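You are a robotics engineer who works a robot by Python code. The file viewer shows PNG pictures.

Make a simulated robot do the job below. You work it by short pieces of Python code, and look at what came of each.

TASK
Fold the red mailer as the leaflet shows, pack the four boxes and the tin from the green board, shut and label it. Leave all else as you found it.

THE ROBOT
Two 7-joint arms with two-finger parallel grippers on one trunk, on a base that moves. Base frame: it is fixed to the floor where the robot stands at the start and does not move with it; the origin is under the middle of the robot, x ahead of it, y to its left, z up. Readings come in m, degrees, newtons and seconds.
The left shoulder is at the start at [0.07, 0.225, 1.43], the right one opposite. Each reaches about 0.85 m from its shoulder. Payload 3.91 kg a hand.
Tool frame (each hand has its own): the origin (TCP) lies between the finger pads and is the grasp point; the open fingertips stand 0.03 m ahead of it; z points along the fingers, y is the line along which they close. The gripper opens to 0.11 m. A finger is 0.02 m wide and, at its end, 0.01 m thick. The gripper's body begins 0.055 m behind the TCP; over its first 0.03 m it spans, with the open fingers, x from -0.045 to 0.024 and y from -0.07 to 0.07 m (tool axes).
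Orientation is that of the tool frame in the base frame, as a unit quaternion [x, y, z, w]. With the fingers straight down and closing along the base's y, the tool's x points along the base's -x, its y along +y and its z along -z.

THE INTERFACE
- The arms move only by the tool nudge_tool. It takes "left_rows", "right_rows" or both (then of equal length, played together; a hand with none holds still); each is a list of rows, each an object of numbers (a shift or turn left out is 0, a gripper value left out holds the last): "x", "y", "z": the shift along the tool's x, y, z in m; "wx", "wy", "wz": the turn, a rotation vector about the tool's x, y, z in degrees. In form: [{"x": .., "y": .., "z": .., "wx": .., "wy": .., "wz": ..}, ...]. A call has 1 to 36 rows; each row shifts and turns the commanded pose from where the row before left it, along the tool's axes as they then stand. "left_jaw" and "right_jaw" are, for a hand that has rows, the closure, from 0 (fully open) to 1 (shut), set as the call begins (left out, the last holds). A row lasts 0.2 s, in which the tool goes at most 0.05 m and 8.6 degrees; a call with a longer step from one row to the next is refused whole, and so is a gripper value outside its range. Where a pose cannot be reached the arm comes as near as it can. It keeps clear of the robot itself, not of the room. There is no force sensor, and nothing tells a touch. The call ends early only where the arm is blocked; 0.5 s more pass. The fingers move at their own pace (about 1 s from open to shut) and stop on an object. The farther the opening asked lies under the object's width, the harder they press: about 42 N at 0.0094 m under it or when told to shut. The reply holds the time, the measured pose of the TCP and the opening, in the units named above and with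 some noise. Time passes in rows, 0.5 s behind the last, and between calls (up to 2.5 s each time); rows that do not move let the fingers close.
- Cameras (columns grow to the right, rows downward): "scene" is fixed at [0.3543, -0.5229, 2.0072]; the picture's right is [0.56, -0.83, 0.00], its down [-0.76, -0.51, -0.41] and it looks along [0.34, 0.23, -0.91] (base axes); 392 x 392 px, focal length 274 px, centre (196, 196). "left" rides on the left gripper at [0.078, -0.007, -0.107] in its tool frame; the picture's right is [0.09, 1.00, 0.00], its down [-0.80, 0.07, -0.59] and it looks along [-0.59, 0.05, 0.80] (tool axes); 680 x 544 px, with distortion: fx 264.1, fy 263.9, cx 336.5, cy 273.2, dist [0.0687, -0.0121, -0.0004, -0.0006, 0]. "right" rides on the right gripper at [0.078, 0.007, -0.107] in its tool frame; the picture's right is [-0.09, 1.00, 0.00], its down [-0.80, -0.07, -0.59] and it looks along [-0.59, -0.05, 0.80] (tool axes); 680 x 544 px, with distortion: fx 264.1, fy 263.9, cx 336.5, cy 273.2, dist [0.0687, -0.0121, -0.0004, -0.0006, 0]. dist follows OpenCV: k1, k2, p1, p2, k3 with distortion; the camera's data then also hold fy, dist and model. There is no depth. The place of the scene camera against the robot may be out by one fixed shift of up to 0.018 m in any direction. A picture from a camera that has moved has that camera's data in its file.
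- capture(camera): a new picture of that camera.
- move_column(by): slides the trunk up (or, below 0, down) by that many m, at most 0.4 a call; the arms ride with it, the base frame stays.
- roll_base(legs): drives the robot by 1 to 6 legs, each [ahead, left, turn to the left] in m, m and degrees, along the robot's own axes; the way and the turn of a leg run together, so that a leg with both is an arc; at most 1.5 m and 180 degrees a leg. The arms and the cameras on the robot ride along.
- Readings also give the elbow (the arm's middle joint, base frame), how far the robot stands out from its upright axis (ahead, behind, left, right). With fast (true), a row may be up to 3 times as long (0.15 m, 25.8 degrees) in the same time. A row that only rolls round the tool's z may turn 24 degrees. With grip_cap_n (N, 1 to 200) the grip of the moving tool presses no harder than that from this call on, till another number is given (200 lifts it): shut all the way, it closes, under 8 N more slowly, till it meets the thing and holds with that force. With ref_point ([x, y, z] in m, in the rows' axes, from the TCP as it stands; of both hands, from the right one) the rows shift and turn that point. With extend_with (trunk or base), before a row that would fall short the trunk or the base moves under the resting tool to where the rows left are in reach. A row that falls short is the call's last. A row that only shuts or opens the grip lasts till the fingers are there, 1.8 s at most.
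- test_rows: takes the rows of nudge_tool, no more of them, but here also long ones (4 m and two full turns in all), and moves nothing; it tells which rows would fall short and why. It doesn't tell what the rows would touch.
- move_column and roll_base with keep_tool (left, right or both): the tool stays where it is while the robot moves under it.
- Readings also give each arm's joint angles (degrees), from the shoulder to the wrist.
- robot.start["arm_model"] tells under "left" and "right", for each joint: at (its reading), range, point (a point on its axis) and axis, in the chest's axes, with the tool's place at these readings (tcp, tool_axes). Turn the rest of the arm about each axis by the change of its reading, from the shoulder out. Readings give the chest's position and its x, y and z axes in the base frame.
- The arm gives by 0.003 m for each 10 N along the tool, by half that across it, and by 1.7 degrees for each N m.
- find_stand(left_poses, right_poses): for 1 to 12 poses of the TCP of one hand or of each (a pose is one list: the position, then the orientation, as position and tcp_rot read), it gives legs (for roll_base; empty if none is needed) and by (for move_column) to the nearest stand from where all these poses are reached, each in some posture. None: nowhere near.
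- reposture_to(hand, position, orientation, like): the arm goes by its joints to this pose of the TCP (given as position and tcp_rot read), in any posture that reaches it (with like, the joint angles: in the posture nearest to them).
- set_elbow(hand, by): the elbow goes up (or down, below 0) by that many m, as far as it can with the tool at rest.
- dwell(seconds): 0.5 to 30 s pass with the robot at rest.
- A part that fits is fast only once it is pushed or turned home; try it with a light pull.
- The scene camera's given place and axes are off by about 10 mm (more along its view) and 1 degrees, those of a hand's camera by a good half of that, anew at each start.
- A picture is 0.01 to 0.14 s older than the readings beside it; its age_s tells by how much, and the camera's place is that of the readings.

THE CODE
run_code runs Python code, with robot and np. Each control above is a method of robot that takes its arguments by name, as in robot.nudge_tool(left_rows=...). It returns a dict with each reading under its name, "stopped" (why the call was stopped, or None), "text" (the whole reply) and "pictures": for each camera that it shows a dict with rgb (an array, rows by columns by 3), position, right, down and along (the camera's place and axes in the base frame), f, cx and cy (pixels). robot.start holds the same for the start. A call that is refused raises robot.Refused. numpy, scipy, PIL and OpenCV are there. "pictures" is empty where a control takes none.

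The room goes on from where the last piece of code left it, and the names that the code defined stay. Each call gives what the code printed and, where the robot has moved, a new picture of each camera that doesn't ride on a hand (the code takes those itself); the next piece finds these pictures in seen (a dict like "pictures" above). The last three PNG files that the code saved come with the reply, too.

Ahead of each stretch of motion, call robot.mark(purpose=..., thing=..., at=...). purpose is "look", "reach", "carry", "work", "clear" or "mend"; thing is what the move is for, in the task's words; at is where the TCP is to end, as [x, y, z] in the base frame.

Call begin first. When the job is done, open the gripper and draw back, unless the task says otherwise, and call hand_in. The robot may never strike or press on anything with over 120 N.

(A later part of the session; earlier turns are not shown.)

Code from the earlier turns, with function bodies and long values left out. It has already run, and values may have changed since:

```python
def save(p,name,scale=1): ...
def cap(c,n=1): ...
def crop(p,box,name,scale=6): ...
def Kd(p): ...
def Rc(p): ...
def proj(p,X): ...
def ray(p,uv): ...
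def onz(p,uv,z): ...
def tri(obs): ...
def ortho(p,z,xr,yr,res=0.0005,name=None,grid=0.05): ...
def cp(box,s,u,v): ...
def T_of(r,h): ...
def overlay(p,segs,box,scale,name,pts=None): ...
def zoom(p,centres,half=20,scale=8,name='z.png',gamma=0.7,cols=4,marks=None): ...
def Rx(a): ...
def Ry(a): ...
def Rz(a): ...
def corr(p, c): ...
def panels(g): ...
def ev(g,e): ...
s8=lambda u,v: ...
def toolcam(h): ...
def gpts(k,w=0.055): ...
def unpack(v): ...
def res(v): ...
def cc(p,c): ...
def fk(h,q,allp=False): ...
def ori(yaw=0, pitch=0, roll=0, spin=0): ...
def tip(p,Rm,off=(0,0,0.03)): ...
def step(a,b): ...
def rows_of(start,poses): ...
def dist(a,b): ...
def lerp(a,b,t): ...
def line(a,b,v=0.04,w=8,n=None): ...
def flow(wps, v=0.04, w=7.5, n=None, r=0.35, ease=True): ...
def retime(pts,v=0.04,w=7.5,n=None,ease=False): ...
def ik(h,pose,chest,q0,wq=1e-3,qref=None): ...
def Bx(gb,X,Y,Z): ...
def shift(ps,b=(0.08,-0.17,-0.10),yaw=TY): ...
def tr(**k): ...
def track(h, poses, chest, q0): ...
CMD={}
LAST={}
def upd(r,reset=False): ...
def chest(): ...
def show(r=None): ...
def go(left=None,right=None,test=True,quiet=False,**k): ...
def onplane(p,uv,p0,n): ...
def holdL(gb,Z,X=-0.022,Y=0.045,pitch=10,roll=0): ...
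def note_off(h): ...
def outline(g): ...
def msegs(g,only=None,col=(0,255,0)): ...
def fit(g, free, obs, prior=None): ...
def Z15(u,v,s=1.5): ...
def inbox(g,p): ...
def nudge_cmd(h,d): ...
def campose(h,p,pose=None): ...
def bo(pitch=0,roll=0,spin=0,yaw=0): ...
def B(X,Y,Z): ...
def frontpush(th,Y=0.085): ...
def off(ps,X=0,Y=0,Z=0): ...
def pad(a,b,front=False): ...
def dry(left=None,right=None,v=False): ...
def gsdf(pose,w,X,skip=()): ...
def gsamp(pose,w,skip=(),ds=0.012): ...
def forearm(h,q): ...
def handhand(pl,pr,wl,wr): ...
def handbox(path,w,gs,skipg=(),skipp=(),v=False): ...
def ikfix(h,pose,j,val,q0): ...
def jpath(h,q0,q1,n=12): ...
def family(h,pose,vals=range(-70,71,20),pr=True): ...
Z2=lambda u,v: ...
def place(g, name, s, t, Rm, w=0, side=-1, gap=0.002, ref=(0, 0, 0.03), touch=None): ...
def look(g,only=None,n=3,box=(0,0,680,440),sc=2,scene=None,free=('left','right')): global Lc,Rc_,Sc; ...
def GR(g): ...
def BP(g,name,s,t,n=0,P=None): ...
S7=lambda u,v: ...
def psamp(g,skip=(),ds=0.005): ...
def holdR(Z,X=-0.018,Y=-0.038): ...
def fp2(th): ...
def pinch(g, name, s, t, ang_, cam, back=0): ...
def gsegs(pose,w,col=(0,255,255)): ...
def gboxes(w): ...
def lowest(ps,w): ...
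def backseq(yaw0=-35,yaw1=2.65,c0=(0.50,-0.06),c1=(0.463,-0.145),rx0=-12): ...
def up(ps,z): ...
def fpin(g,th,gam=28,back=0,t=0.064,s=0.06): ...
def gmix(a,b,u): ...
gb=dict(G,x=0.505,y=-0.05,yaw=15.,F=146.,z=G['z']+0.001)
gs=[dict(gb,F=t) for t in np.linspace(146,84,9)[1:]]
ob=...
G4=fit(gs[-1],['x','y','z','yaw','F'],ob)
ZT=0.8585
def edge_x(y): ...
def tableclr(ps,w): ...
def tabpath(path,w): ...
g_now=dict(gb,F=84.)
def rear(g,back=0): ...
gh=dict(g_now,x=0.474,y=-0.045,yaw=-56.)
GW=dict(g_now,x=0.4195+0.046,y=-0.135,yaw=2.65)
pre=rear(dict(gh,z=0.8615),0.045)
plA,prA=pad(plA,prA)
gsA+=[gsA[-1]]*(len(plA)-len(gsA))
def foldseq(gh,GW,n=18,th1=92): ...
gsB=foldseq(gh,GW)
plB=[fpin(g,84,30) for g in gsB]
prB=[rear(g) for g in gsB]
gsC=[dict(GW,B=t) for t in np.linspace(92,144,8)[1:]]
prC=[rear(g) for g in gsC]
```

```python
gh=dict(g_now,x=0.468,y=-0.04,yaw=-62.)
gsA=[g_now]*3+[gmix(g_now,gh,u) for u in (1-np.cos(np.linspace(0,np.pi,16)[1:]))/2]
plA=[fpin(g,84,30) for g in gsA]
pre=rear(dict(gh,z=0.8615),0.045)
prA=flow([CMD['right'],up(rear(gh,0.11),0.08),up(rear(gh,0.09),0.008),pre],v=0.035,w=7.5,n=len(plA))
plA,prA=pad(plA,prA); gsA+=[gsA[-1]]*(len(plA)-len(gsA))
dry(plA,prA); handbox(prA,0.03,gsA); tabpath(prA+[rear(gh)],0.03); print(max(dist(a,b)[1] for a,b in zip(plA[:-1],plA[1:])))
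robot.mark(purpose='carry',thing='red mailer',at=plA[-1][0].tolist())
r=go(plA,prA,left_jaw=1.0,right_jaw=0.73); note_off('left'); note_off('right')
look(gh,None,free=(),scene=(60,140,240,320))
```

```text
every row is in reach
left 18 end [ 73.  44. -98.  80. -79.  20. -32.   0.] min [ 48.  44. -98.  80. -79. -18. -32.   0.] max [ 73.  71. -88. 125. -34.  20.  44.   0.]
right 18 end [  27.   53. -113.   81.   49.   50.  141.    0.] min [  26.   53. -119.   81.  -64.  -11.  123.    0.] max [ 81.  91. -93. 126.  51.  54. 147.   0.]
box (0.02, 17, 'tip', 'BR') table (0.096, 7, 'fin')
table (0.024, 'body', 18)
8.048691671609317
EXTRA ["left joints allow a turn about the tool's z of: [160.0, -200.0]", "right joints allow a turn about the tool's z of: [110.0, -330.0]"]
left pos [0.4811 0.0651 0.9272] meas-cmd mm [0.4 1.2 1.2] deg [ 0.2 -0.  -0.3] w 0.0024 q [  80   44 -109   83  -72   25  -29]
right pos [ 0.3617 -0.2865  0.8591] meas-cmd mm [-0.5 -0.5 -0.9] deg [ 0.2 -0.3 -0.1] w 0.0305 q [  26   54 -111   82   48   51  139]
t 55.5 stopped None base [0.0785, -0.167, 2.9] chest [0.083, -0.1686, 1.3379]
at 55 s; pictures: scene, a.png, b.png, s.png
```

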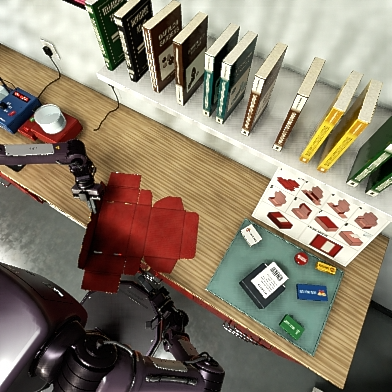

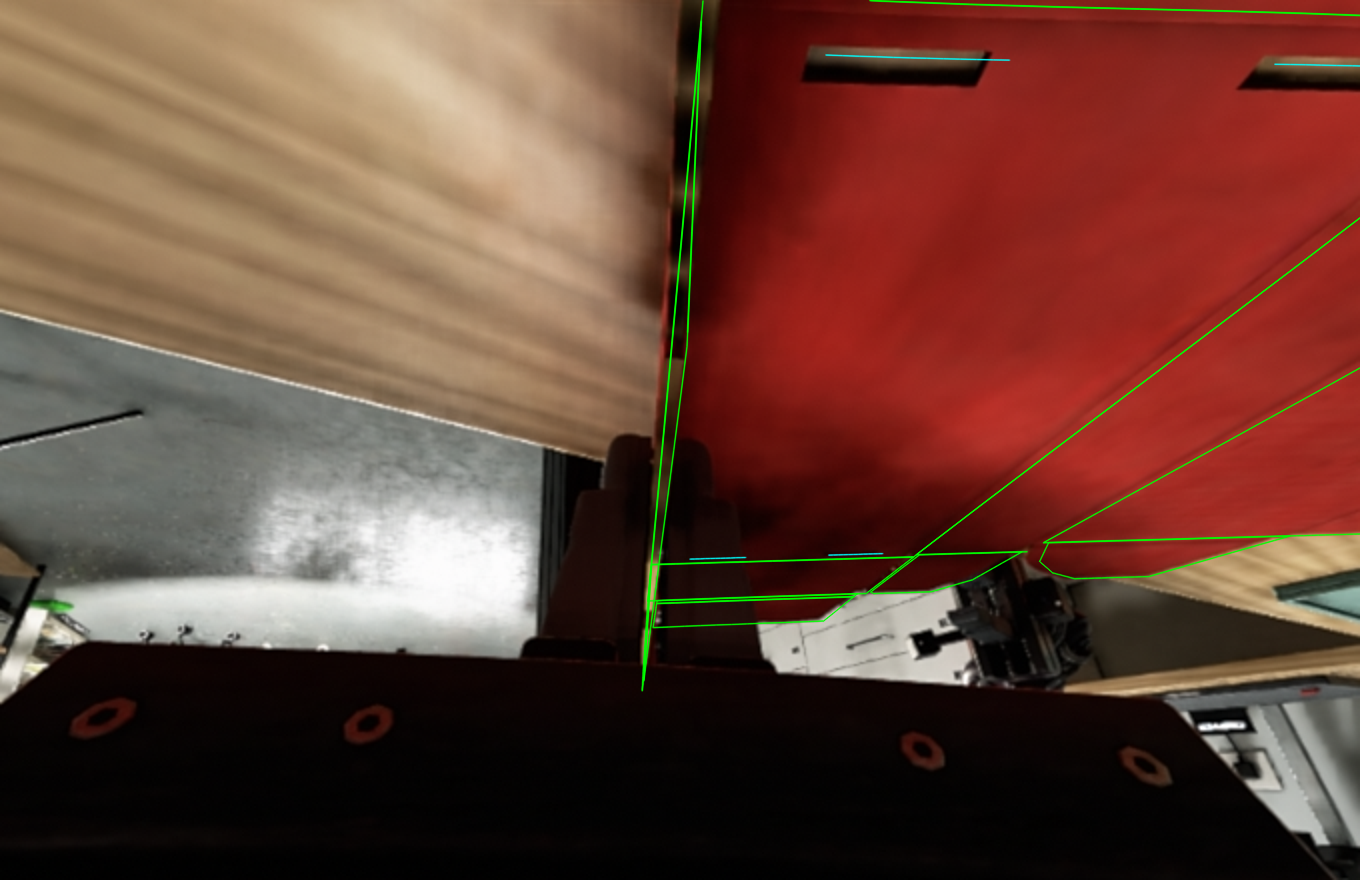

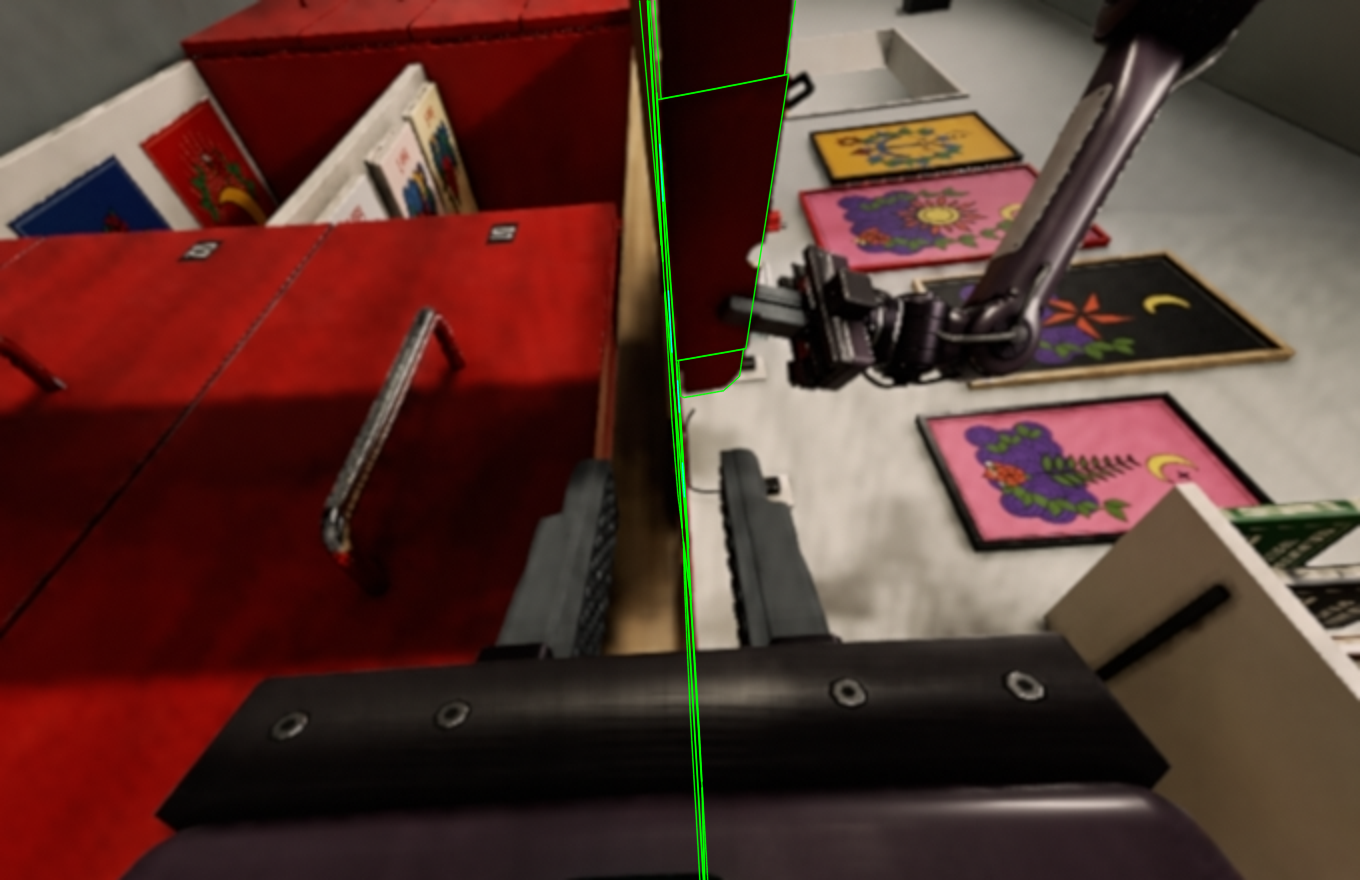

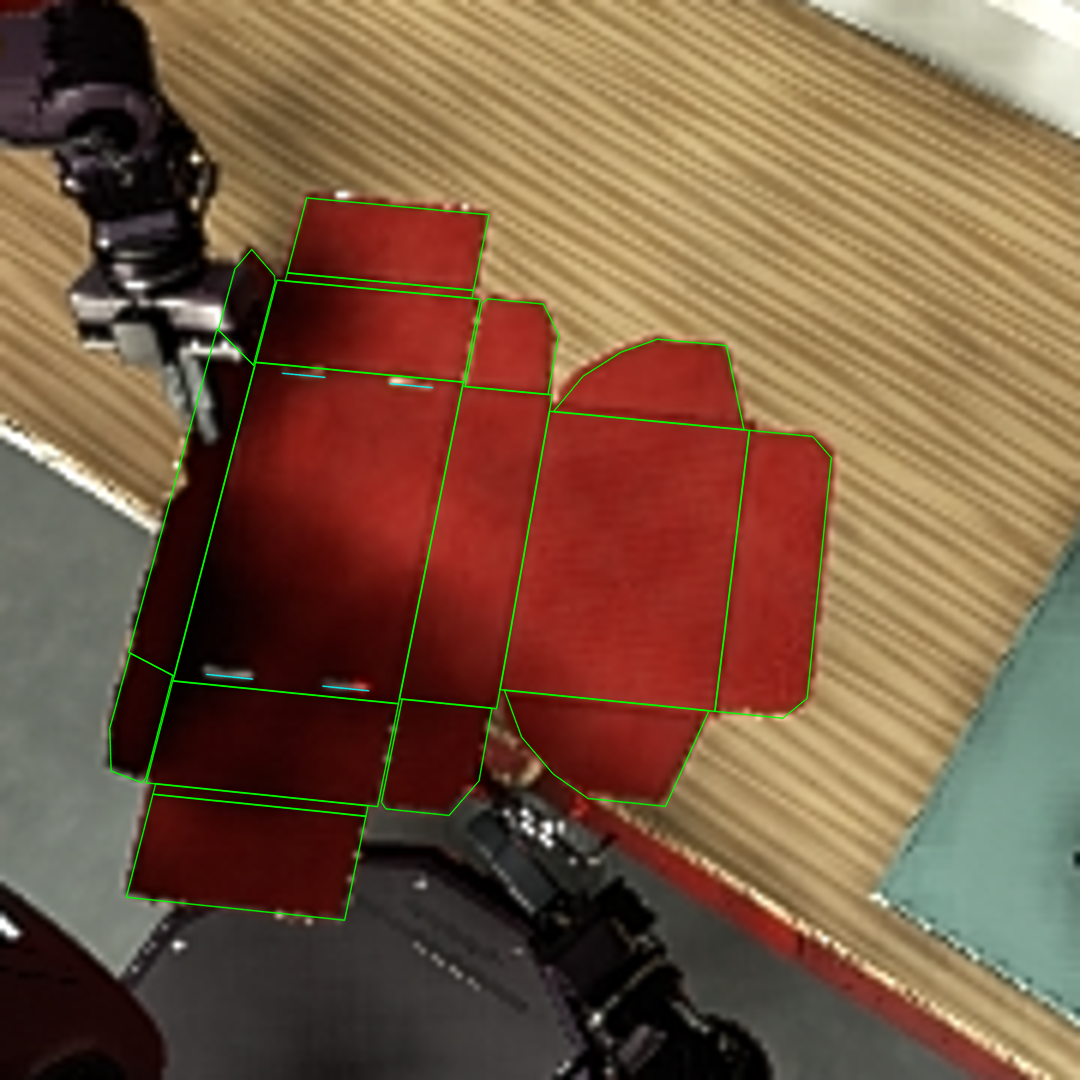

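```python
HN=0.0015
def panels(g):
    P={}
    def child(o,along,out,n,ang):
        a=np.radians(ang); n2=n*np.cos(a)-out*np.sin(a); return o-HN*n+HN*n2,along,out*np.cos(a)+n*np.sin(a),n2
    X,Y,Z=np.eye(3)
    P['floor']=(np.zeros(3),X,Y,Z)
    P['F']=child(-g['b']*X,Y,-X,Z,g['F']); P['B']=child(g['b']*X,Y,X,Z,g['B'])
    for s,n in ((1,'L'),(-1,'R')):
        P[n]=child(s*g['a']*Y,X,s*Y,Z,g[n])
        o,al,ou,nn=P[n]; P[n+'r']=child(o+ou*g['H'],al,ou,nn,g[n+'r'])
        o,al,ou,nn=P[n+'r']; P[n+'i']=child(o+ou*g['rim'],al,ou,nn,g[n+'i'])
        for w in 'FB':
            o,al,ou,nn=P[w]; P[w+n]=child(o+s*al*g['ae'],ou,s*al,nn,g[w+n])
    o,al,ou,nn=P['B']; P['lid']=child(o+ou*g['Hb'],al,ou,nn,g['lid'])
    o,al,ou,nn=P['lid']; P['T']=child(o+ou*g['dl'],al,ou,nn,g['T'])
    for s,n in ((1,'L'),(-1,'R')):
        P['D'+n]=child(o+s*al*g['al'],ou,s*al,nn,g['D'+n])
    return P
def PF(g,name):
    o,al,ou,nn=panels(g)[name]; return np.array([g['x'],g['y'],g['z']])+GR(g)@o,GR(g)@np.c_[al,ou,nn]
def carry(ps,g1,g2,name):
    o1,M1=PF(g1,name); o2,M2=PF(g2,name); D=M2@M1.T; return (o2+D@(ps[0]-o1),D@ps[1])
ob=[(Lc,'floor','-s2','ys',*Z2(807,63)),(Lc,'floor','-s1','ys',*Z2(984,68)),(Lc,'floor','s1','ys',*Z2(1250,73)),(Lc,'F','ae','Hf',*Z2(686,360)),(Lc,'B','-ae','Hb',*Z2(1028,551)),(Lc,'Ri','bi','hi',*Z2(824,622)),(Rc_,'F','-ae','Hf',*Z2(789,75))]
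g1=fit(gh,['x','y','z','yaw','F'],ob)
print(inbox(gh,[g1['x'],g1['y'],g1['z']]))
```

```text
{'x': 0.4661, 'y': -0.0382, 'z': 0.8635, 'yaw': -61.4086, 'F': 86.0533} res [-2.5  2.5  1.1  1.4  1.7 -1.1  0.1 -2.2 -1.   0.7 -0.2 -0.1 -0.1 -0.3]
[-0.00250561 -0.00080912  0.00101224]
at 55 s; pictures: none, as the robot has not moved
```

```python
g1=dict(g1,z=0.8625)
GW=dict(g1,x=0.4655,y=-0.135,yaw=2.65,z=0.8622)
def foldseq(gh,GW,n=18,th1=92):
    gs=[]
    for u in np.linspace(0,1,n+1)[1:]:
        th=th1*min(1,u*1.05)**0.85; v=(1-np.cos(np.pi*np.clip((u-0.1)/0.9,0,1)))/2
        g=gmix(gh,GW,v); g['B']=th; g['z']+=0.006*np.sin(np.pi*u); gs.append(g)
    return gs
gsB=foldseq(g1,GW); LG=CMD['left']; plB=[carry(LG,g1,g,'F') for g in gsB]; prB=[rear(g) for g in gsB]
pr=line(CMD['right'],rear(g1),0.018)
print([tableclr(p,0.003)[0] for p in pr+prB]); print([max(dist(a,b)[1] for a,b in zip(p[:-1],p[1:])) for p in (plB,prB)])
dry([LG]*len(pr)+plB,pr+prB)
robot.mark(purpose='reach',thing='red mailer, back wall',at=pr[-1][0].tolist())
r=go(None,pr)
r=go(None,[pr[-1]],right_jaw=1.0)
assert 0.001<r['right_gripper_width']<0.005
robot.mark(purpose='work',thing='red mailer, back wall',at=prB[-1][0].tolist())
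r=go(plB,prB)
look(gsB[-1],None,free=(),scene=(60,140,240,320))
```

```text
[0.032, 0.027, 0.023, 0.02, 0.019, 0.014, 0.016, 0.024, 0.024, 0.02, 0.022, 0.024, 0.026, 0.027, 0.029, 0.03, 0.03, 0.031, 0.031, 0.03, 0.029]
[np.float64(6.182917141755085), np.float64(7.940308637673879)]
every row is in reach
left 21 end [ 58.  60. -99. 126. -37. -20.  44.   0.] min [  58.   43. -109.   82.  -72.  -20.  -29.    0.] max [ 80.  63. -99. 126. -37.  26.  44.   0.]
right 21 end [  92.   49. -138.   94.  -12.   26.   50.    0.] min [  27.   49. -138.   83.  -17.   18.   50.    0.] max [  92.   65. -111.  110.   46.   49.  139.    0.]
EXTRA ["right joints allow a turn about the tool's z of: [110.0, -330.0]"]
left pos [0.4811 0.0651 0.9272] meas-cmd mm [0.4 1.2 1.2] deg [ 0.2 -0.1 -0.2] w 0.0024 q [  80   44 -109   83  -72   25  -29]
right pos [ 0.3722 -0.2436  0.859 ] meas-cmd mm [-0.4 -2.3 -2. ] deg [ 0.1 -0.3 -0. ] w 0.0305 q [  28   49 -112   82   45   46  138]
t 56.5 stopped None base [0.0785, -0.167, 2.9] chest [0.0847, -0.1676, 1.3408]
EXTRA ["right joints allow a turn about the tool's z of: [110.0, -330.0]"]
left pos [0.4811 0.0651 0.9272] meas-cmd mm [0.4 1.2 1.2] deg [ 0.   0.  -0.2] w 0.0024 q [  80   43 -109   83  -72   25  -29]
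right pos [ 0.3712 -0.2419  0.86  ] meas-cmd mm [-1.4 -0.6 -1. ] deg [ 0.3 -0.3  0.3] w 0.002 q [  29   49 -112   82   45   46  138]
t 57.4 stopped None base [0.0785, -0.167, 2.9] chest [0.0844, -0.1676, 1.3408]
EXTRA ["left joints allow a turn about the tool's z of: [230.0, -130.0]", "right joints allow a turn about the tool's z of: [140.0, -220.0]"]
left pos [ 0.3795 -0.0748  0.928 ] meas-cmd mm [-0.6  2.4  2.3] deg [-0.1  0.4 -0.4] w 0.0024 q [ 56  60 -97 126 -38 -19  43]
right pos [ 0.5471 -0.3097  0.9222] meas-cmd mm [-2.3  1.   5.5] deg [-1.4  0.5  1.2] w 0.0017 q [  85   53 -125   94  -24   24   43]
t 61.5 stopped None base [0.0784, -0.167, 2.9] chest [0.0806, -0.1661, 1.3413]
at 61 s; pictures: scene, a.png, b.png, s.png
```

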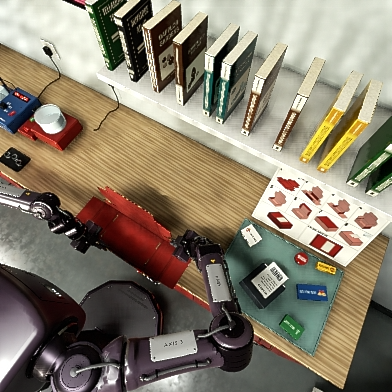

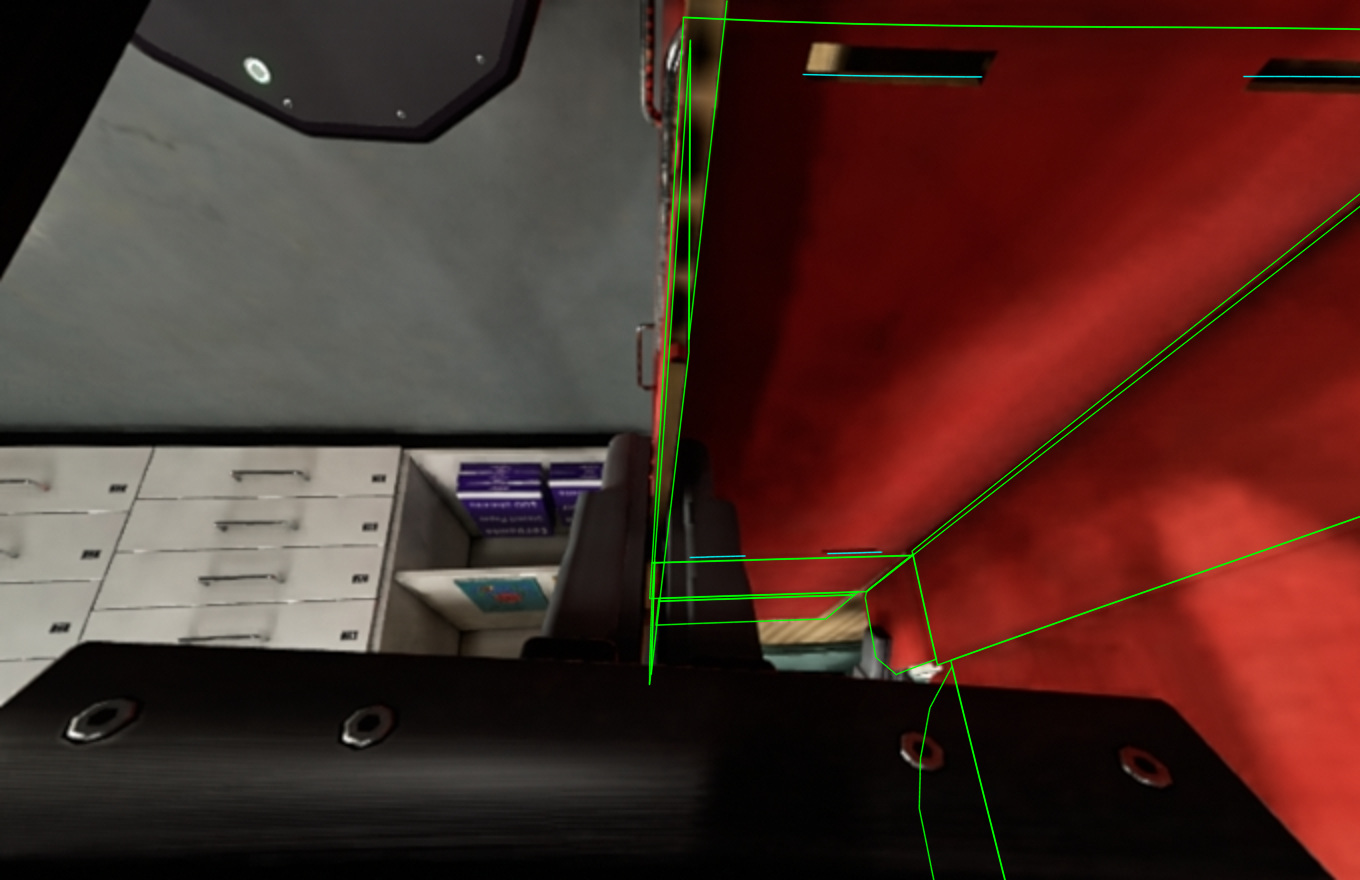

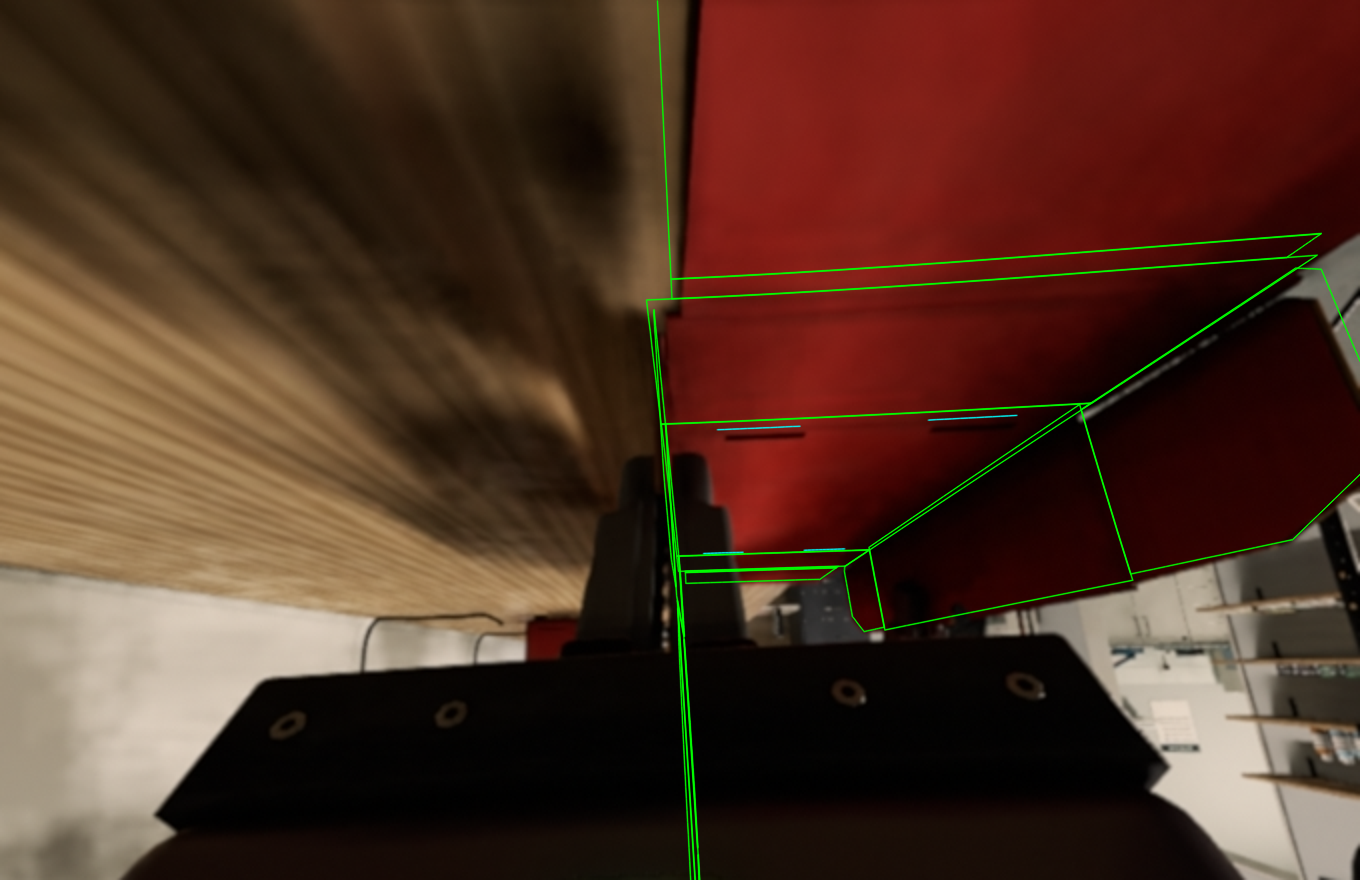

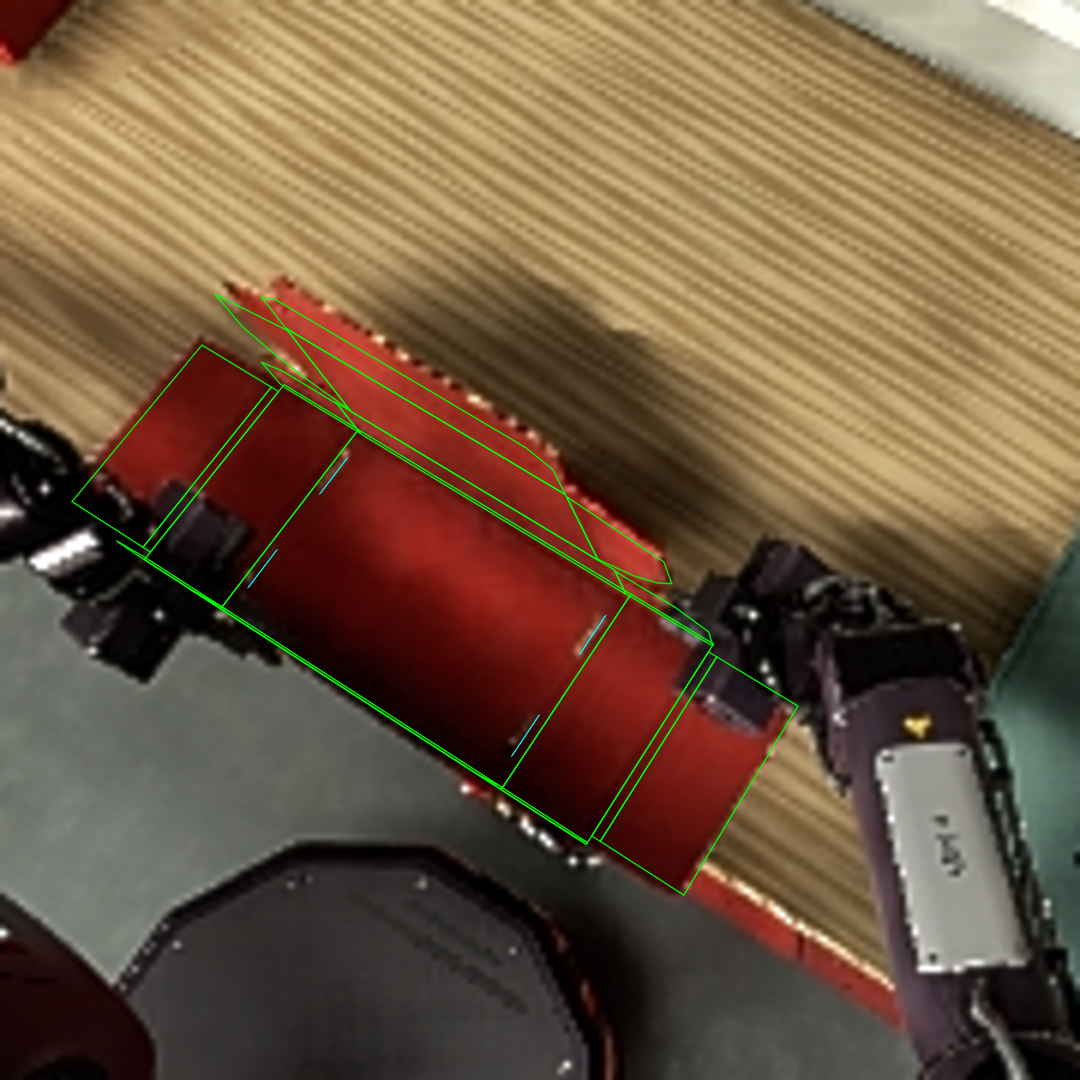

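```python
ob=[(Lc,'floor','-s2','ys',*Z2(809,60)),(Lc,'floor','-s1','ys',*Z2(989,67)),(Lc,'floor','s1','ys',*Z2(1258,75)),(Lc,'B','-ae','Hb',*Z2(943,663)),
(Rc_,'floor','s2','-ys',*Z2(726,438)),(Rc_,'floor','s1','-ys',*Z2(804,435)),(Rc_,'floor','-s1','-ys',*Z2(930,430)),(Rc_,'floor','-s2','-ys',*Z2(1017,426)),(Rc_,'R','bo','H',*Z2(665,318)),(Rc_,'F','-ae','Hf',*Z2(1137,588)),(Rc_,'F','ae','Hf',*Z2(885,631)),
(Sc,'T','al-0.015','th',*cp((60,140),6,285,279)),(Sc,'DL','d2','dh',*cp((60,140),6,228,284))]
g2=fit(gsB[-1],['x','y','z','yaw','F','B','rx','lid'],ob,prior={'lid':2})
m=T_of(LAST,'right'); o,M=PF(g2,'BR'); print('right TCP on the ear',M.T@(m[0]-o)); o,M=PF(g2,'F'); print(M.T@(T_of(LAST,'left')[0]-o))
```

```text
{'x': 0.464, 'y': -0.133, 'z': 0.8648, 'yaw': 1.9913, 'F': 85.4109, 'B': 88.4044, 'rx': -0.2641, 'lid': 0.933} res [-0.6  0.7  1.4 -0.1 -0.1 -2.1 -0.2  3.5 -1.1 -0.1  1.3 -0.1  1.7 -0.3
  2.1 -0.3 -2.1 -1.9  0.2  0.9 -0.4  0.7 -0.1 -0.4 -1.  -0.9  0.5]
right TCP on the ear [0.05807521 0.06435236 0.00077715]
[ 0.06084706  0.06519836 -0.00105225]
at 61 s; pictures: none, as the robot has not moved
```

```python
ZT=0.860
g3=dict(g2,z=0.864,rx=0,lid=0,F=80.)
def rear(g,back=0): return pinch(g,'BR',0.058,0.064,49,-1,back)
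def lear(g,back=0): return pinch(g,'BL',0.057,0.064,49,-1,back)
def back(ps,d): return (ps[0]-d*ps[1][:,2],ps[1])
c0=CMD['left']
pl=[c0]*2+flow([c0,back(c0,0.06),up(lear(dict(g3,B=82),0.085),0.0)],v=0.032,w=6,r=0.45)
ths=[91,91,91,91,91,92]+list(np.linspace(92,144,8)[1:])+[144,144]+list(np.linspace(144,82,9)[1:])
gs=[dict(g3,B=t) for t in ths]; pr=[rear(g) for g in gs]
pr[0]=lerp(CMD['right'],pr[0],0.5)
pl,pr=pad(pl,pr); dry(pl,pr); handbox(pl[2:],0.028,gs[2:],v=False); handbox(pl[4:],0.028,gs[4:]); handbox(pr,0.003,gs,skipp=('BR',)); tabpath(pr,0.003)
print(dist(CMD['right'],pr[1]), lear(g3)[1].round(2), c0[1].round(2))
```

```text
every row is in reach
left 23 end [ 73.  57. -93.  78. -64.  36.  25.   0.] min [ 56.  57. -97.  78. -64. -20.  25.   0.] max [ 73.  70. -90. 130. -37.  36.  46.   0.]
right 23 end [  84.   48. -124.   85.  -28.   34.   49.    0.] min [  61.   48. -131.   85.  -28.   -0.   -5.    0.] max [  84.   65. -124.  108.   35.   34.   49.    0.]
box (-0.001, 5, 'fin', 'DL') table (0.107, 2, 'fin')
box (-0.001, 3, 'fin', 'DL') table (0.107, 0, 'fin')
box (0.005, 12, 'body', 'Ri') table (0.008, 12, 'body')
table (0.008, 'body', 12)
(np.float64(0.004755039156329431), np.float64(1.1974705440524045)) [[-0.04  1.    0.  ]
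 [ 0.75  0.03 -0.66]
 [-0.66 -0.03 -0.75]] [[ 0.02  0.99  0.11]
 [ 0.87  0.04 -0.5 ]
 [-0.5   0.1  -0.86]]
at 61 s; pictures: scene
```

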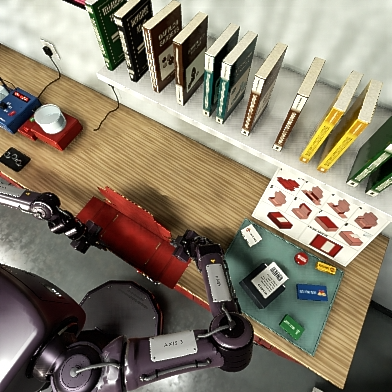

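```python
G=dict(g3)
wp=lear(dict(g3,B=82),0.085)
pl=[c0]*2+flow([c0,back(c0,0.055),off(wp,-0.14,0.02,0.0)],v=0.034,w=6,r=0.45)
pl+=retime([pl[-1],off(wp,-0.05,0.012,0),wp],n=len(pr)-len(pl)-2,ease=True)
pl,pr=pad(pl,pr); dry(pl,pr); handbox(pl[3:],0.028,gs[3:])
robot.mark(purpose='work',thing='red mailer, back wall',at=pr[12][0].tolist())
r=go(pl,pr,left_jaw=0.75); OFF={'left':[],'right':[]}; note_off('left')
look(gs[-1],None,free=(),scene=(60,140,240,320))
```

```text
every row is in reach
left 23 end [ 73.  57. -92.  77. -64.  35.  24.   0.] min [ 56.  57. -97.  77. -64. -20.  24.   0.] max [ 73.  82. -91. 131. -37.  35.  45.   0.]
right 23 end [  84.   48. -124.   85.  -28.   34.   49.    0.] min [  61.   48. -131.   85.  -28.   -0.   -5.    0.] max [  84.   65. -124.  108.   35.   34.   49.    0.]
box (0.009, 0, 'tip', 'F') table (0.109, 2, 'fin')
EXTRA ["left joints allow a turn about the tool's z of: [220.0, -150.0]", "right joints allow a turn about the tool's z of: [140.0, -230.0]"]
left pos [0.5507 0.1056 0.9822] meas-cmd mm [ 0.5  0.4 -0.3] deg [ 0.2 -0.   0. ] w 0.0278 q [ 74  59 -92  80 -63  35  25]
right pos [ 0.5581 -0.3081  0.9208] meas-cmd mm [2.3 1.2 0.9] deg [-0.2 -0.3  0.1] w 0.0017 q [  78   51 -113   87  -37   30   44]
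t 66.7 stopped None base [0.0785, -0.167, 2.9] chest [0.0853, -0.168, 1.3382]
at 67 s; pictures: scene, a.png, b.png, s.png
```

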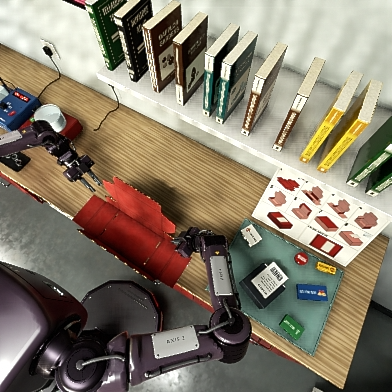

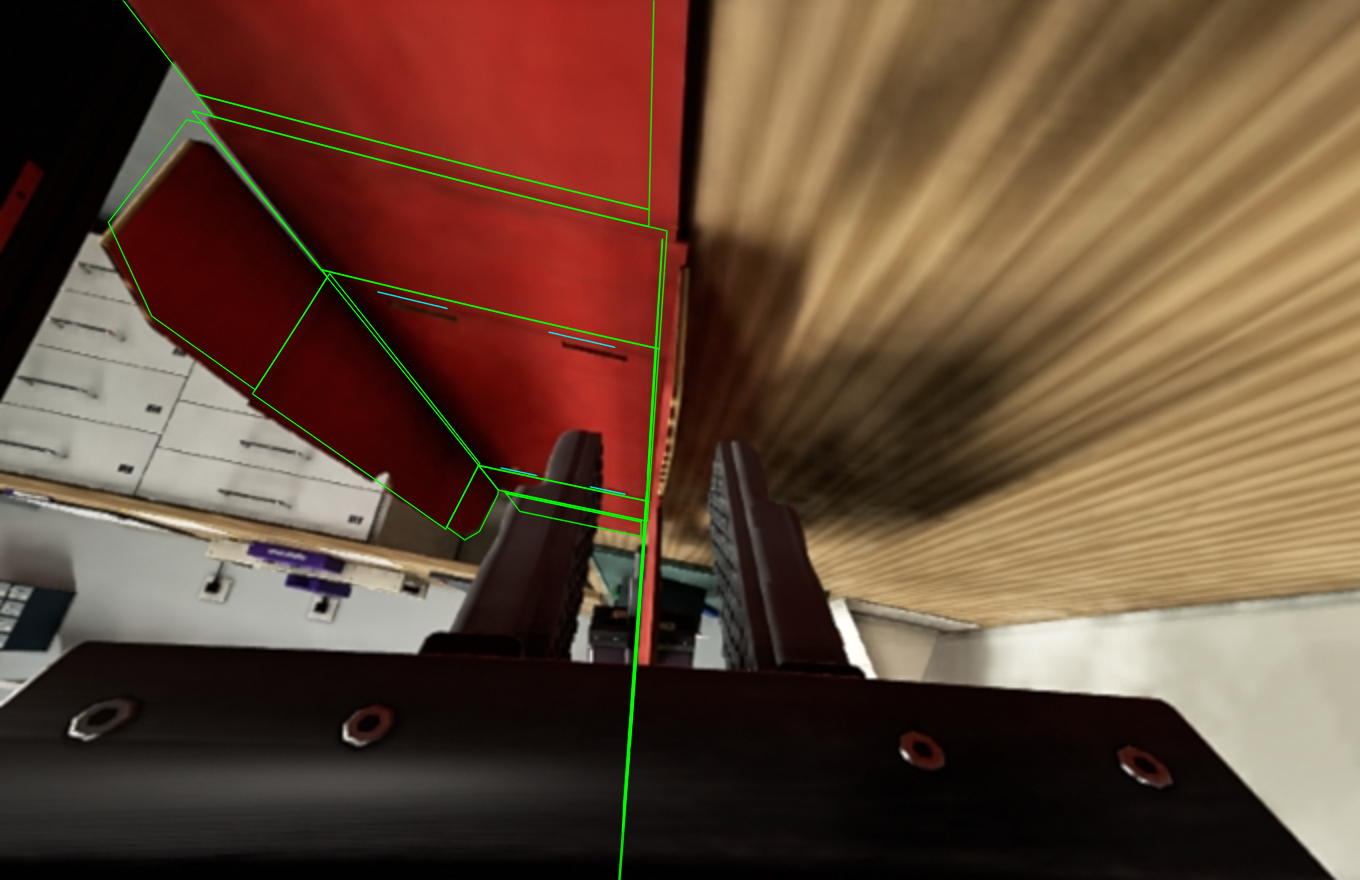

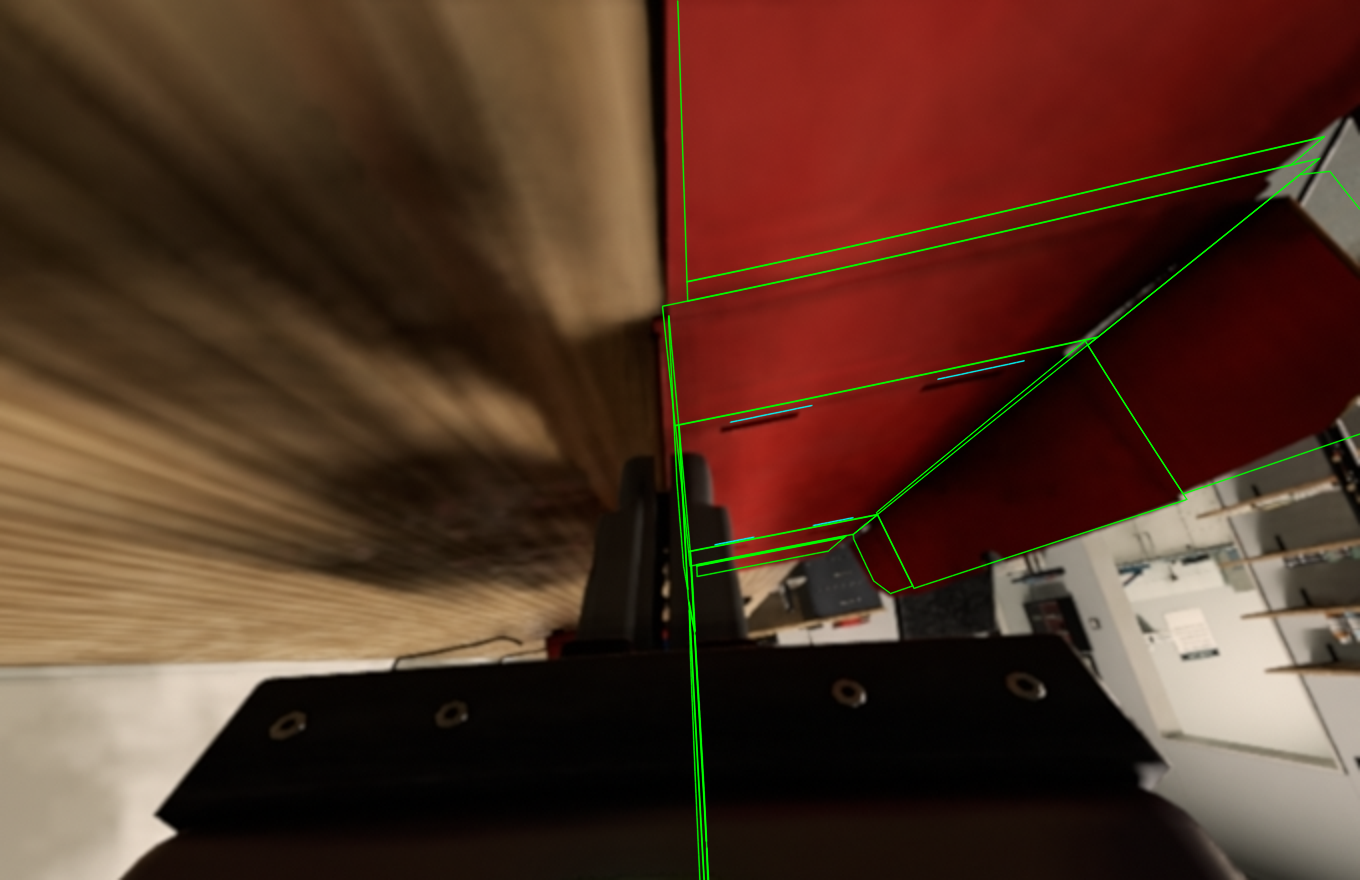

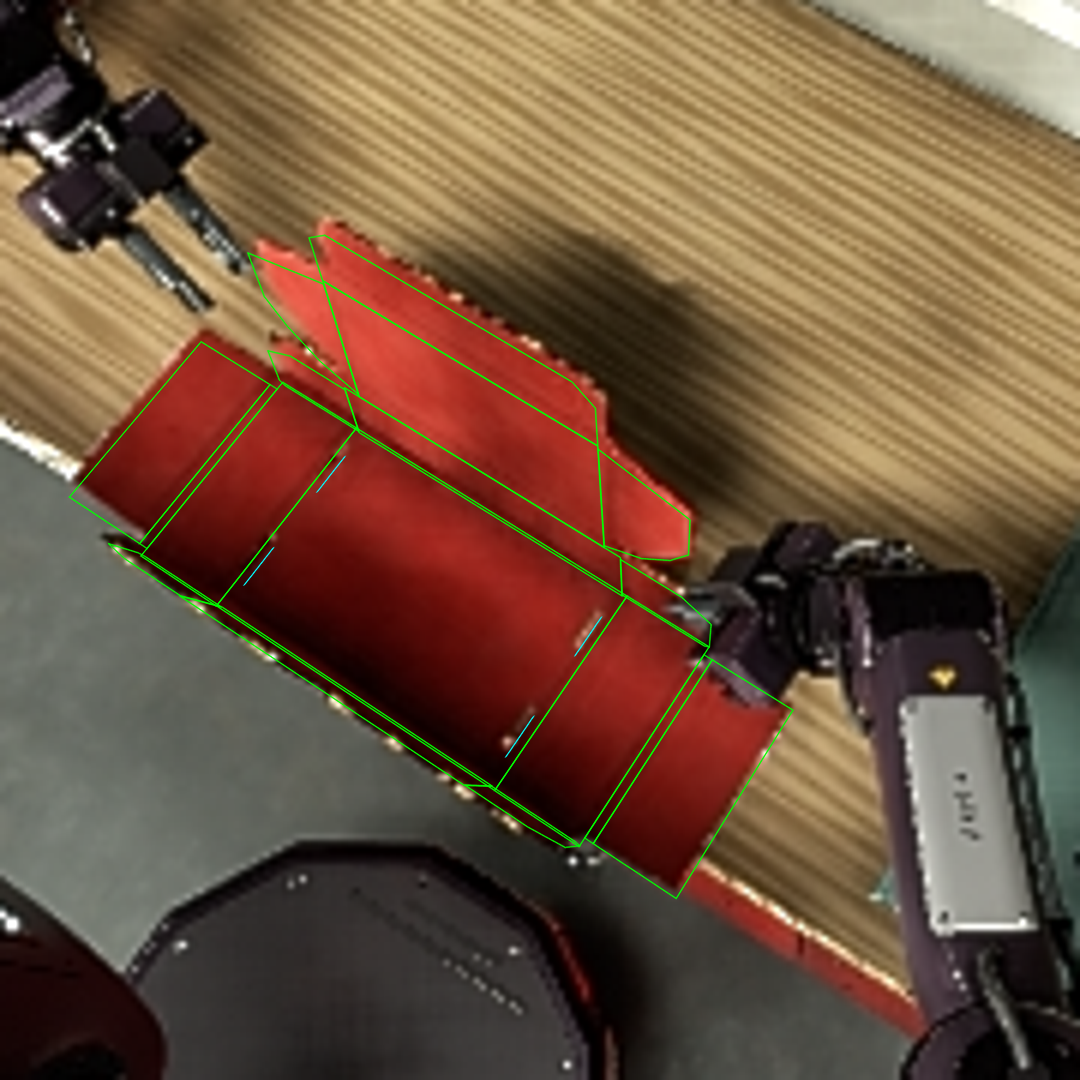

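```python
ob=[(Lc,'floor','-s2','ys',*Z2(388,304)),(Lc,'floor','-s1','ys',*Z2(457,319)),(Lc,'floor','s1','ys',*Z2(562,343)),(Lc,'floor','s2','ys',*Z2(627,358)),(Lc,'F','ae','Hf',*Z2(248,404)),(Lc,'L','bo','H',*Z2(689,243)),(Lc,'FL','ht','le',*Z2(104,243)),(Lc,'floor','-s2','-ys',*Z2(508,472)),
(Rc_,'floor','s2','-ys',*Z2(721,430)),(Rc_,'floor','s1','-ys',*Z2(798,415)),(Rc_,'floor','-s1','-ys',*Z2(921,390)),(Rc_,'R','bo','H',*Z2(654,320)),(Rc_,'F','-ae','Hf',*Z2(1185,494)),(Rc_,'F','ae','Hf',*Z2(917,590)),
(Sc,'T','al-0.015','th',*cp((60,140),6,332,218)),(Sc,'DL','d2','dh',*cp((60,140),6,261,239)),(Sc,'DR','d2','dh',*cp((60,140),6,697,515))]
g4=fit(gs[-1],['x','y','z','yaw','F','B','rx','ry','lid'],ob,prior={'lid':2})
o,M=PF(g4,'BR'); print('right TCP on the ear',M.T@(T_of(LAST,'right')[0]-o))
overlay(Lc,msegs(g4),(0,0,450,340),3,'a.png')
```

```text
{'x': 0.47, 'y': -0.1306, 'z': 0.8679, 'yaw': 1.3479, 'F': 74.2981, 'B': 81.6079, 'rx': 0.96, 'ry': 0.0671, 'lid': 0.0549} res [-0.8 -1.   0.2  0.1 -1.   0.2 -0.1  0.4 -0.6 -1.4 -1.3  3.7 -0.  -3.6
 -1.9 -1.2 -1.3  0.3  0.8 -0.2  1.  -0.2 -3.3 -2.5  0.6  4.1 -2.1  2.2
  0.9  0.7 -0.7 -0.1  0.2 -0.2  0. ]
right TCP on the ear [0.05775899 0.06321294 0.00068196]
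at 67 s; pictures: a.png
```

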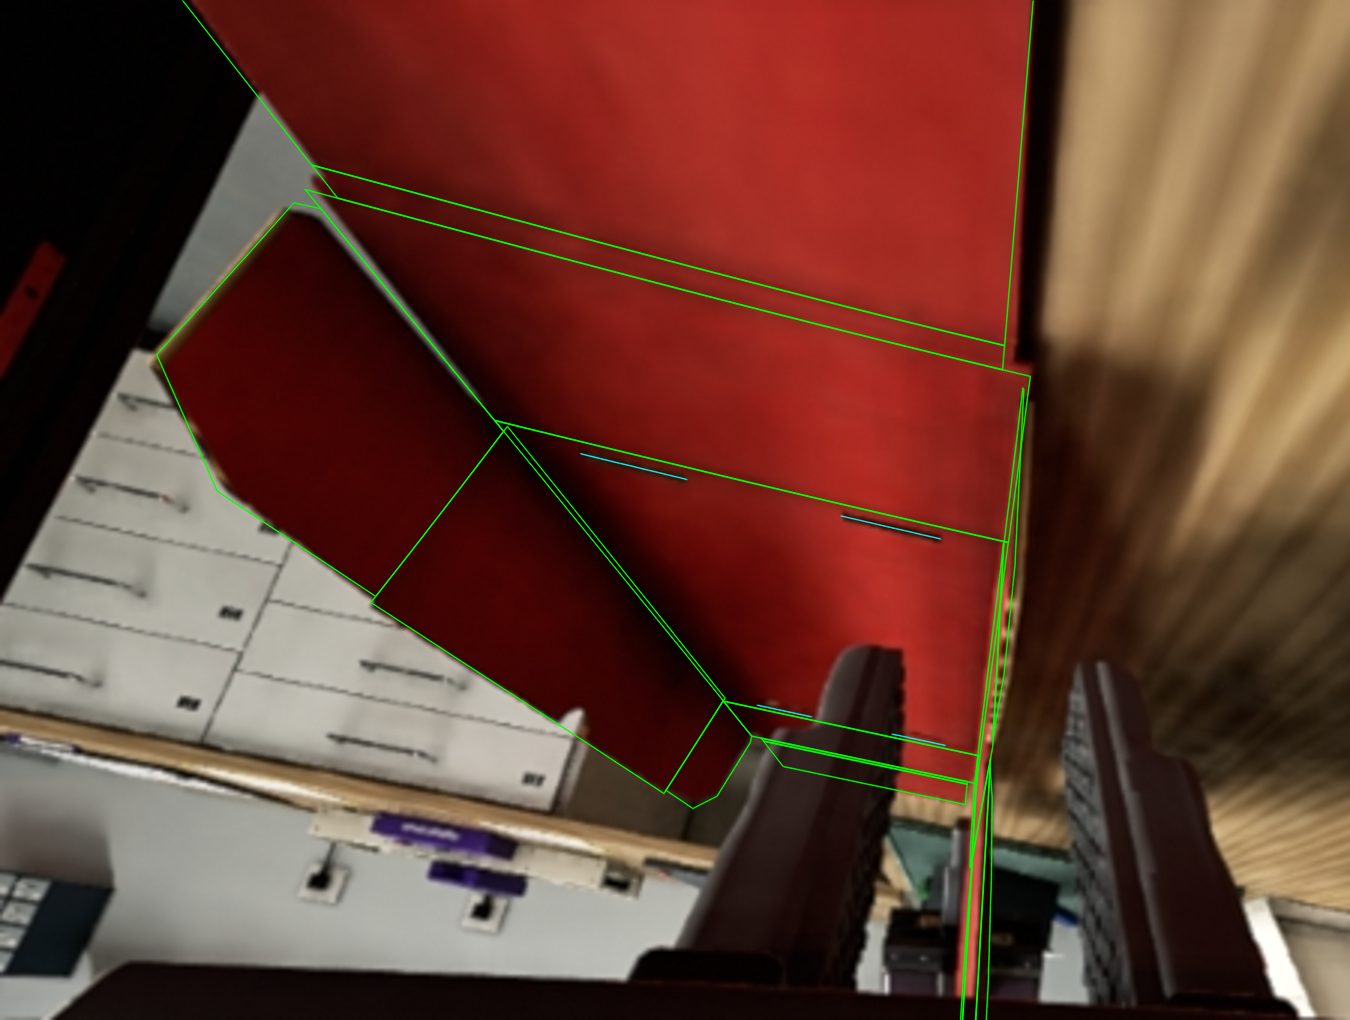

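```python
g4=dict(g4,lid=0)
g5=dict(g4,x=0.508,y=-0.135,yaw=2.65,z=0.8638,rx=0,ry=0,B=79.)
pl0=line(CMD['left'],lear(g4),0.025)
RG=CMD['right']; LG=lear(g4)
gm=[gmix(g4,g5,u) for u in (0.3,0.7,1)]
plm=[lear(g) for g in gm]; prm=[lerp(carry(RG,g4,g,'BR'),rear(g),u) for g,u in zip(gm,(0.3,0.7,1))]
eR=list(np.linspace(0,136,17)[1:])+[136]+list(np.linspace(136,72,9)[1:])
gR=[dict(g5,BR=e) for e in eR]; gL=[dict(g5,BR=72,BL=e) for e in eR]
prT=[rear(g) for g in gR]; plT=[lear(g) for g in gL]
dry(pl0+plm,[RG]*len(pl0)+prm+prT); dry(pl0+plm+plT)
handbox(prT,0.003,gR,skipp=('BR',)); handbox(plT,0.003,gL,skipp=('BL',))
handhand(pl0+plm+[plm[-1]]*len(prT)+plT,[RG]*len(pl0)+prm+prT,0.003,0.003)
```

```text
every row is in reach
left 32 end [ 69.  41. -96.  62. -59.  37.  27.   0.] min [ 67.  41. -96.  62. -61.  30.  26.   0.] max [ 72.  56. -93.  79. -56.  37.  29.   0.]
right 32 end [ 44.  52. -74. 113. -42. -44. 104.   0.] min [  18.   -2. -114.   70.  -84. -115.   43.    0.] max [ 79.  59. -34. 114. -29.  41. 172.  23.]
every row is in reach
left 32 end [ 43.  56. -73. 114. -40. -40. 100.   0.] min [  17.    0.  -96.   62.  -84. -115.   26.    0.] max [ 72.  62. -32. 114. -36.  37. 172.  30.]
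box (0.006, 15, 'body', 'lid') table (0.05, 0, 'fin')
box (0.007, 15, 'body', 'lid') table (0.049, 0, 'fin')
hands (np.float64(0.031), 47, 'wrist', 'body')
at 67 s; pictures: scene
```

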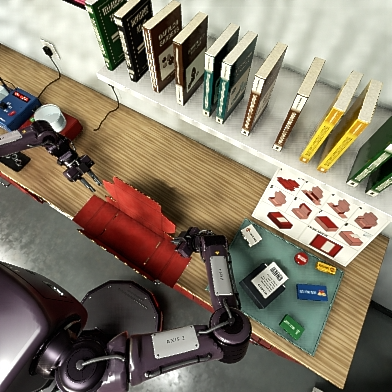

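```python
cp_,cR=chest()
for dz in (0,0.09):
  for dy in (0,20):
    ch=(cp_+[0,0,dz],cR)
    gq=[dict(g5,BR=e,yaw=2.65+dy*e/136) for e in eR]
    q=track('right',[rear(g4)]*3+prm+[rear(g) for g in gq],ch,LAST['right_joint angles'])
    print(dz,dy); print(q[[5,11,15,18,21,-1]].round(0))
print(family('right',prT[15],range(-80,81,20),False))
```

```text
0 0
[[  79.   41. -114.   70.  -40.   41.   43.    0.]
 [  68.   59. -102.  109.  -29.  -16.   90.    0.]
 [  64.   43.  -95.  112.  -51.  -51.  137.    0.]
 [  51.   25.  -78.   96.  -84.  -66.  172.   12.]
 [  22.   -2.  -36.   81.  -66. -115.  142.    0.]
 [  44.   52.  -74.  113.  -42.  -44.  104.    0.]]
0 20
[[  79.   41. -114.   70.  -40.   41.   43.    0.]
 [  71.   55. -102.  103.  -32.   -8.   84.    0.]
 [  68.   44.  -99.  108.  -43.  -40.  119.    0.]
 [  62.   26.  -90.   98.  -72.  -56.  157.    0.]
 [  53.    9.  -78.   76.  -84.  -70.  172.   18.]
 [  70.   50. -102.  109.  -35.  -29.  104.    0.]]
0.09 0
[[  68.   30. -117.   52.  -32.   46.   41.    0.]
 [  54.   52.  -99.   95.  -20.  -14.   80.    0.]
 [  47.   41.  -92.  100.  -26.  -52.  110.    0.]
 [  35.   25.  -73.   89.  -44.  -76.  131.    0.]
 [  30.    7.  -60.   70.  -41.  -94.  137.    0.]
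 [  57.   46. -105.  101.  -19.  -37.  102.    0.]]
0.09 20
[[  68.   30. -117.   52.  -32.   46.   41.    0.]
 [  58.   48. -100.   89.  -23.   -7.   75.    0.]
 [  53.   41.  -96.   96.  -25.  -41.  101.    0.]
 [  45.   27.  -85.   88.  -39.  -63.  121.    0.]
 [  38.   11.  -72.   72.  -44.  -82.  130.    0.]
 [  59.   44. -104.   95.  -21.  -27.   94.    0.]]
[array([  89.79895666,  -10.91664924, -129.71987143,   76.46107088,
        -80.        ,  -10.03020244, -135.71678028]), array([  22.46904796,    0.48367249,  -38.5950747 ,   82.18883226,
        -60.        , -113.22094161,  137.71353066]), array([  24.1218336 ,    6.00061162,  -46.69151768,   86.12040353,
        -40.        , -109.52576403,  124.23434816]), array([  26.38220929,    9.97513623,  -54.41509458,   88.42046966,
        -20.        , -107.77413438,  110.73072399]), array([  29.4683508 ,   12.50753625,  -62.30109376,   89.1761936 ,
          0.        , -107.24968363,   97.31487709]), array([  33.37439728,   13.55162231,  -70.46600249,   88.41836513,
         20.        , -107.77267107,   83.89867942]), array([  38.03610389,   13.0838468 ,  -78.94900987,   86.11601383,
         40.        , -109.52254105,   70.39391644]), array([  43.58443525,   11.15677602,  -88.11642525,   82.18168043,
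         60.        , -113.2151555 ,   56.9124553 ])]
at 67 s; pictures: none, as the robot has not moved
```

```python
robot.mark(purpose='reach',thing='red mailer, back ears',at=lear(g4)[0].tolist())
r=robot.move_column(by=0.09,keep_tool='both'); upd(r); show(r)
look(g4,None,free=())
```

```text
left pos [0.551  0.1055 0.9818] meas-cmd mm [ 0.8  0.3 -0.7] deg [ 0.2 -0.   0. ] w 0.0278 q [ 66  51 -97  68 -55  36  20]
right pos [ 0.5571 -0.3073  0.9199] meas-cmd mm [ 1.3  2.  -0. ] deg [-0.  -0.3  0.1] w 0.0017 q [  67   42 -114   71  -29   33   40]
t 68.7 stopped None base [0.0785, -0.167, 2.9] chest [0.0859, -0.1678, 1.4282]
at 69 s; pictures: scene, a.png, b.png
```

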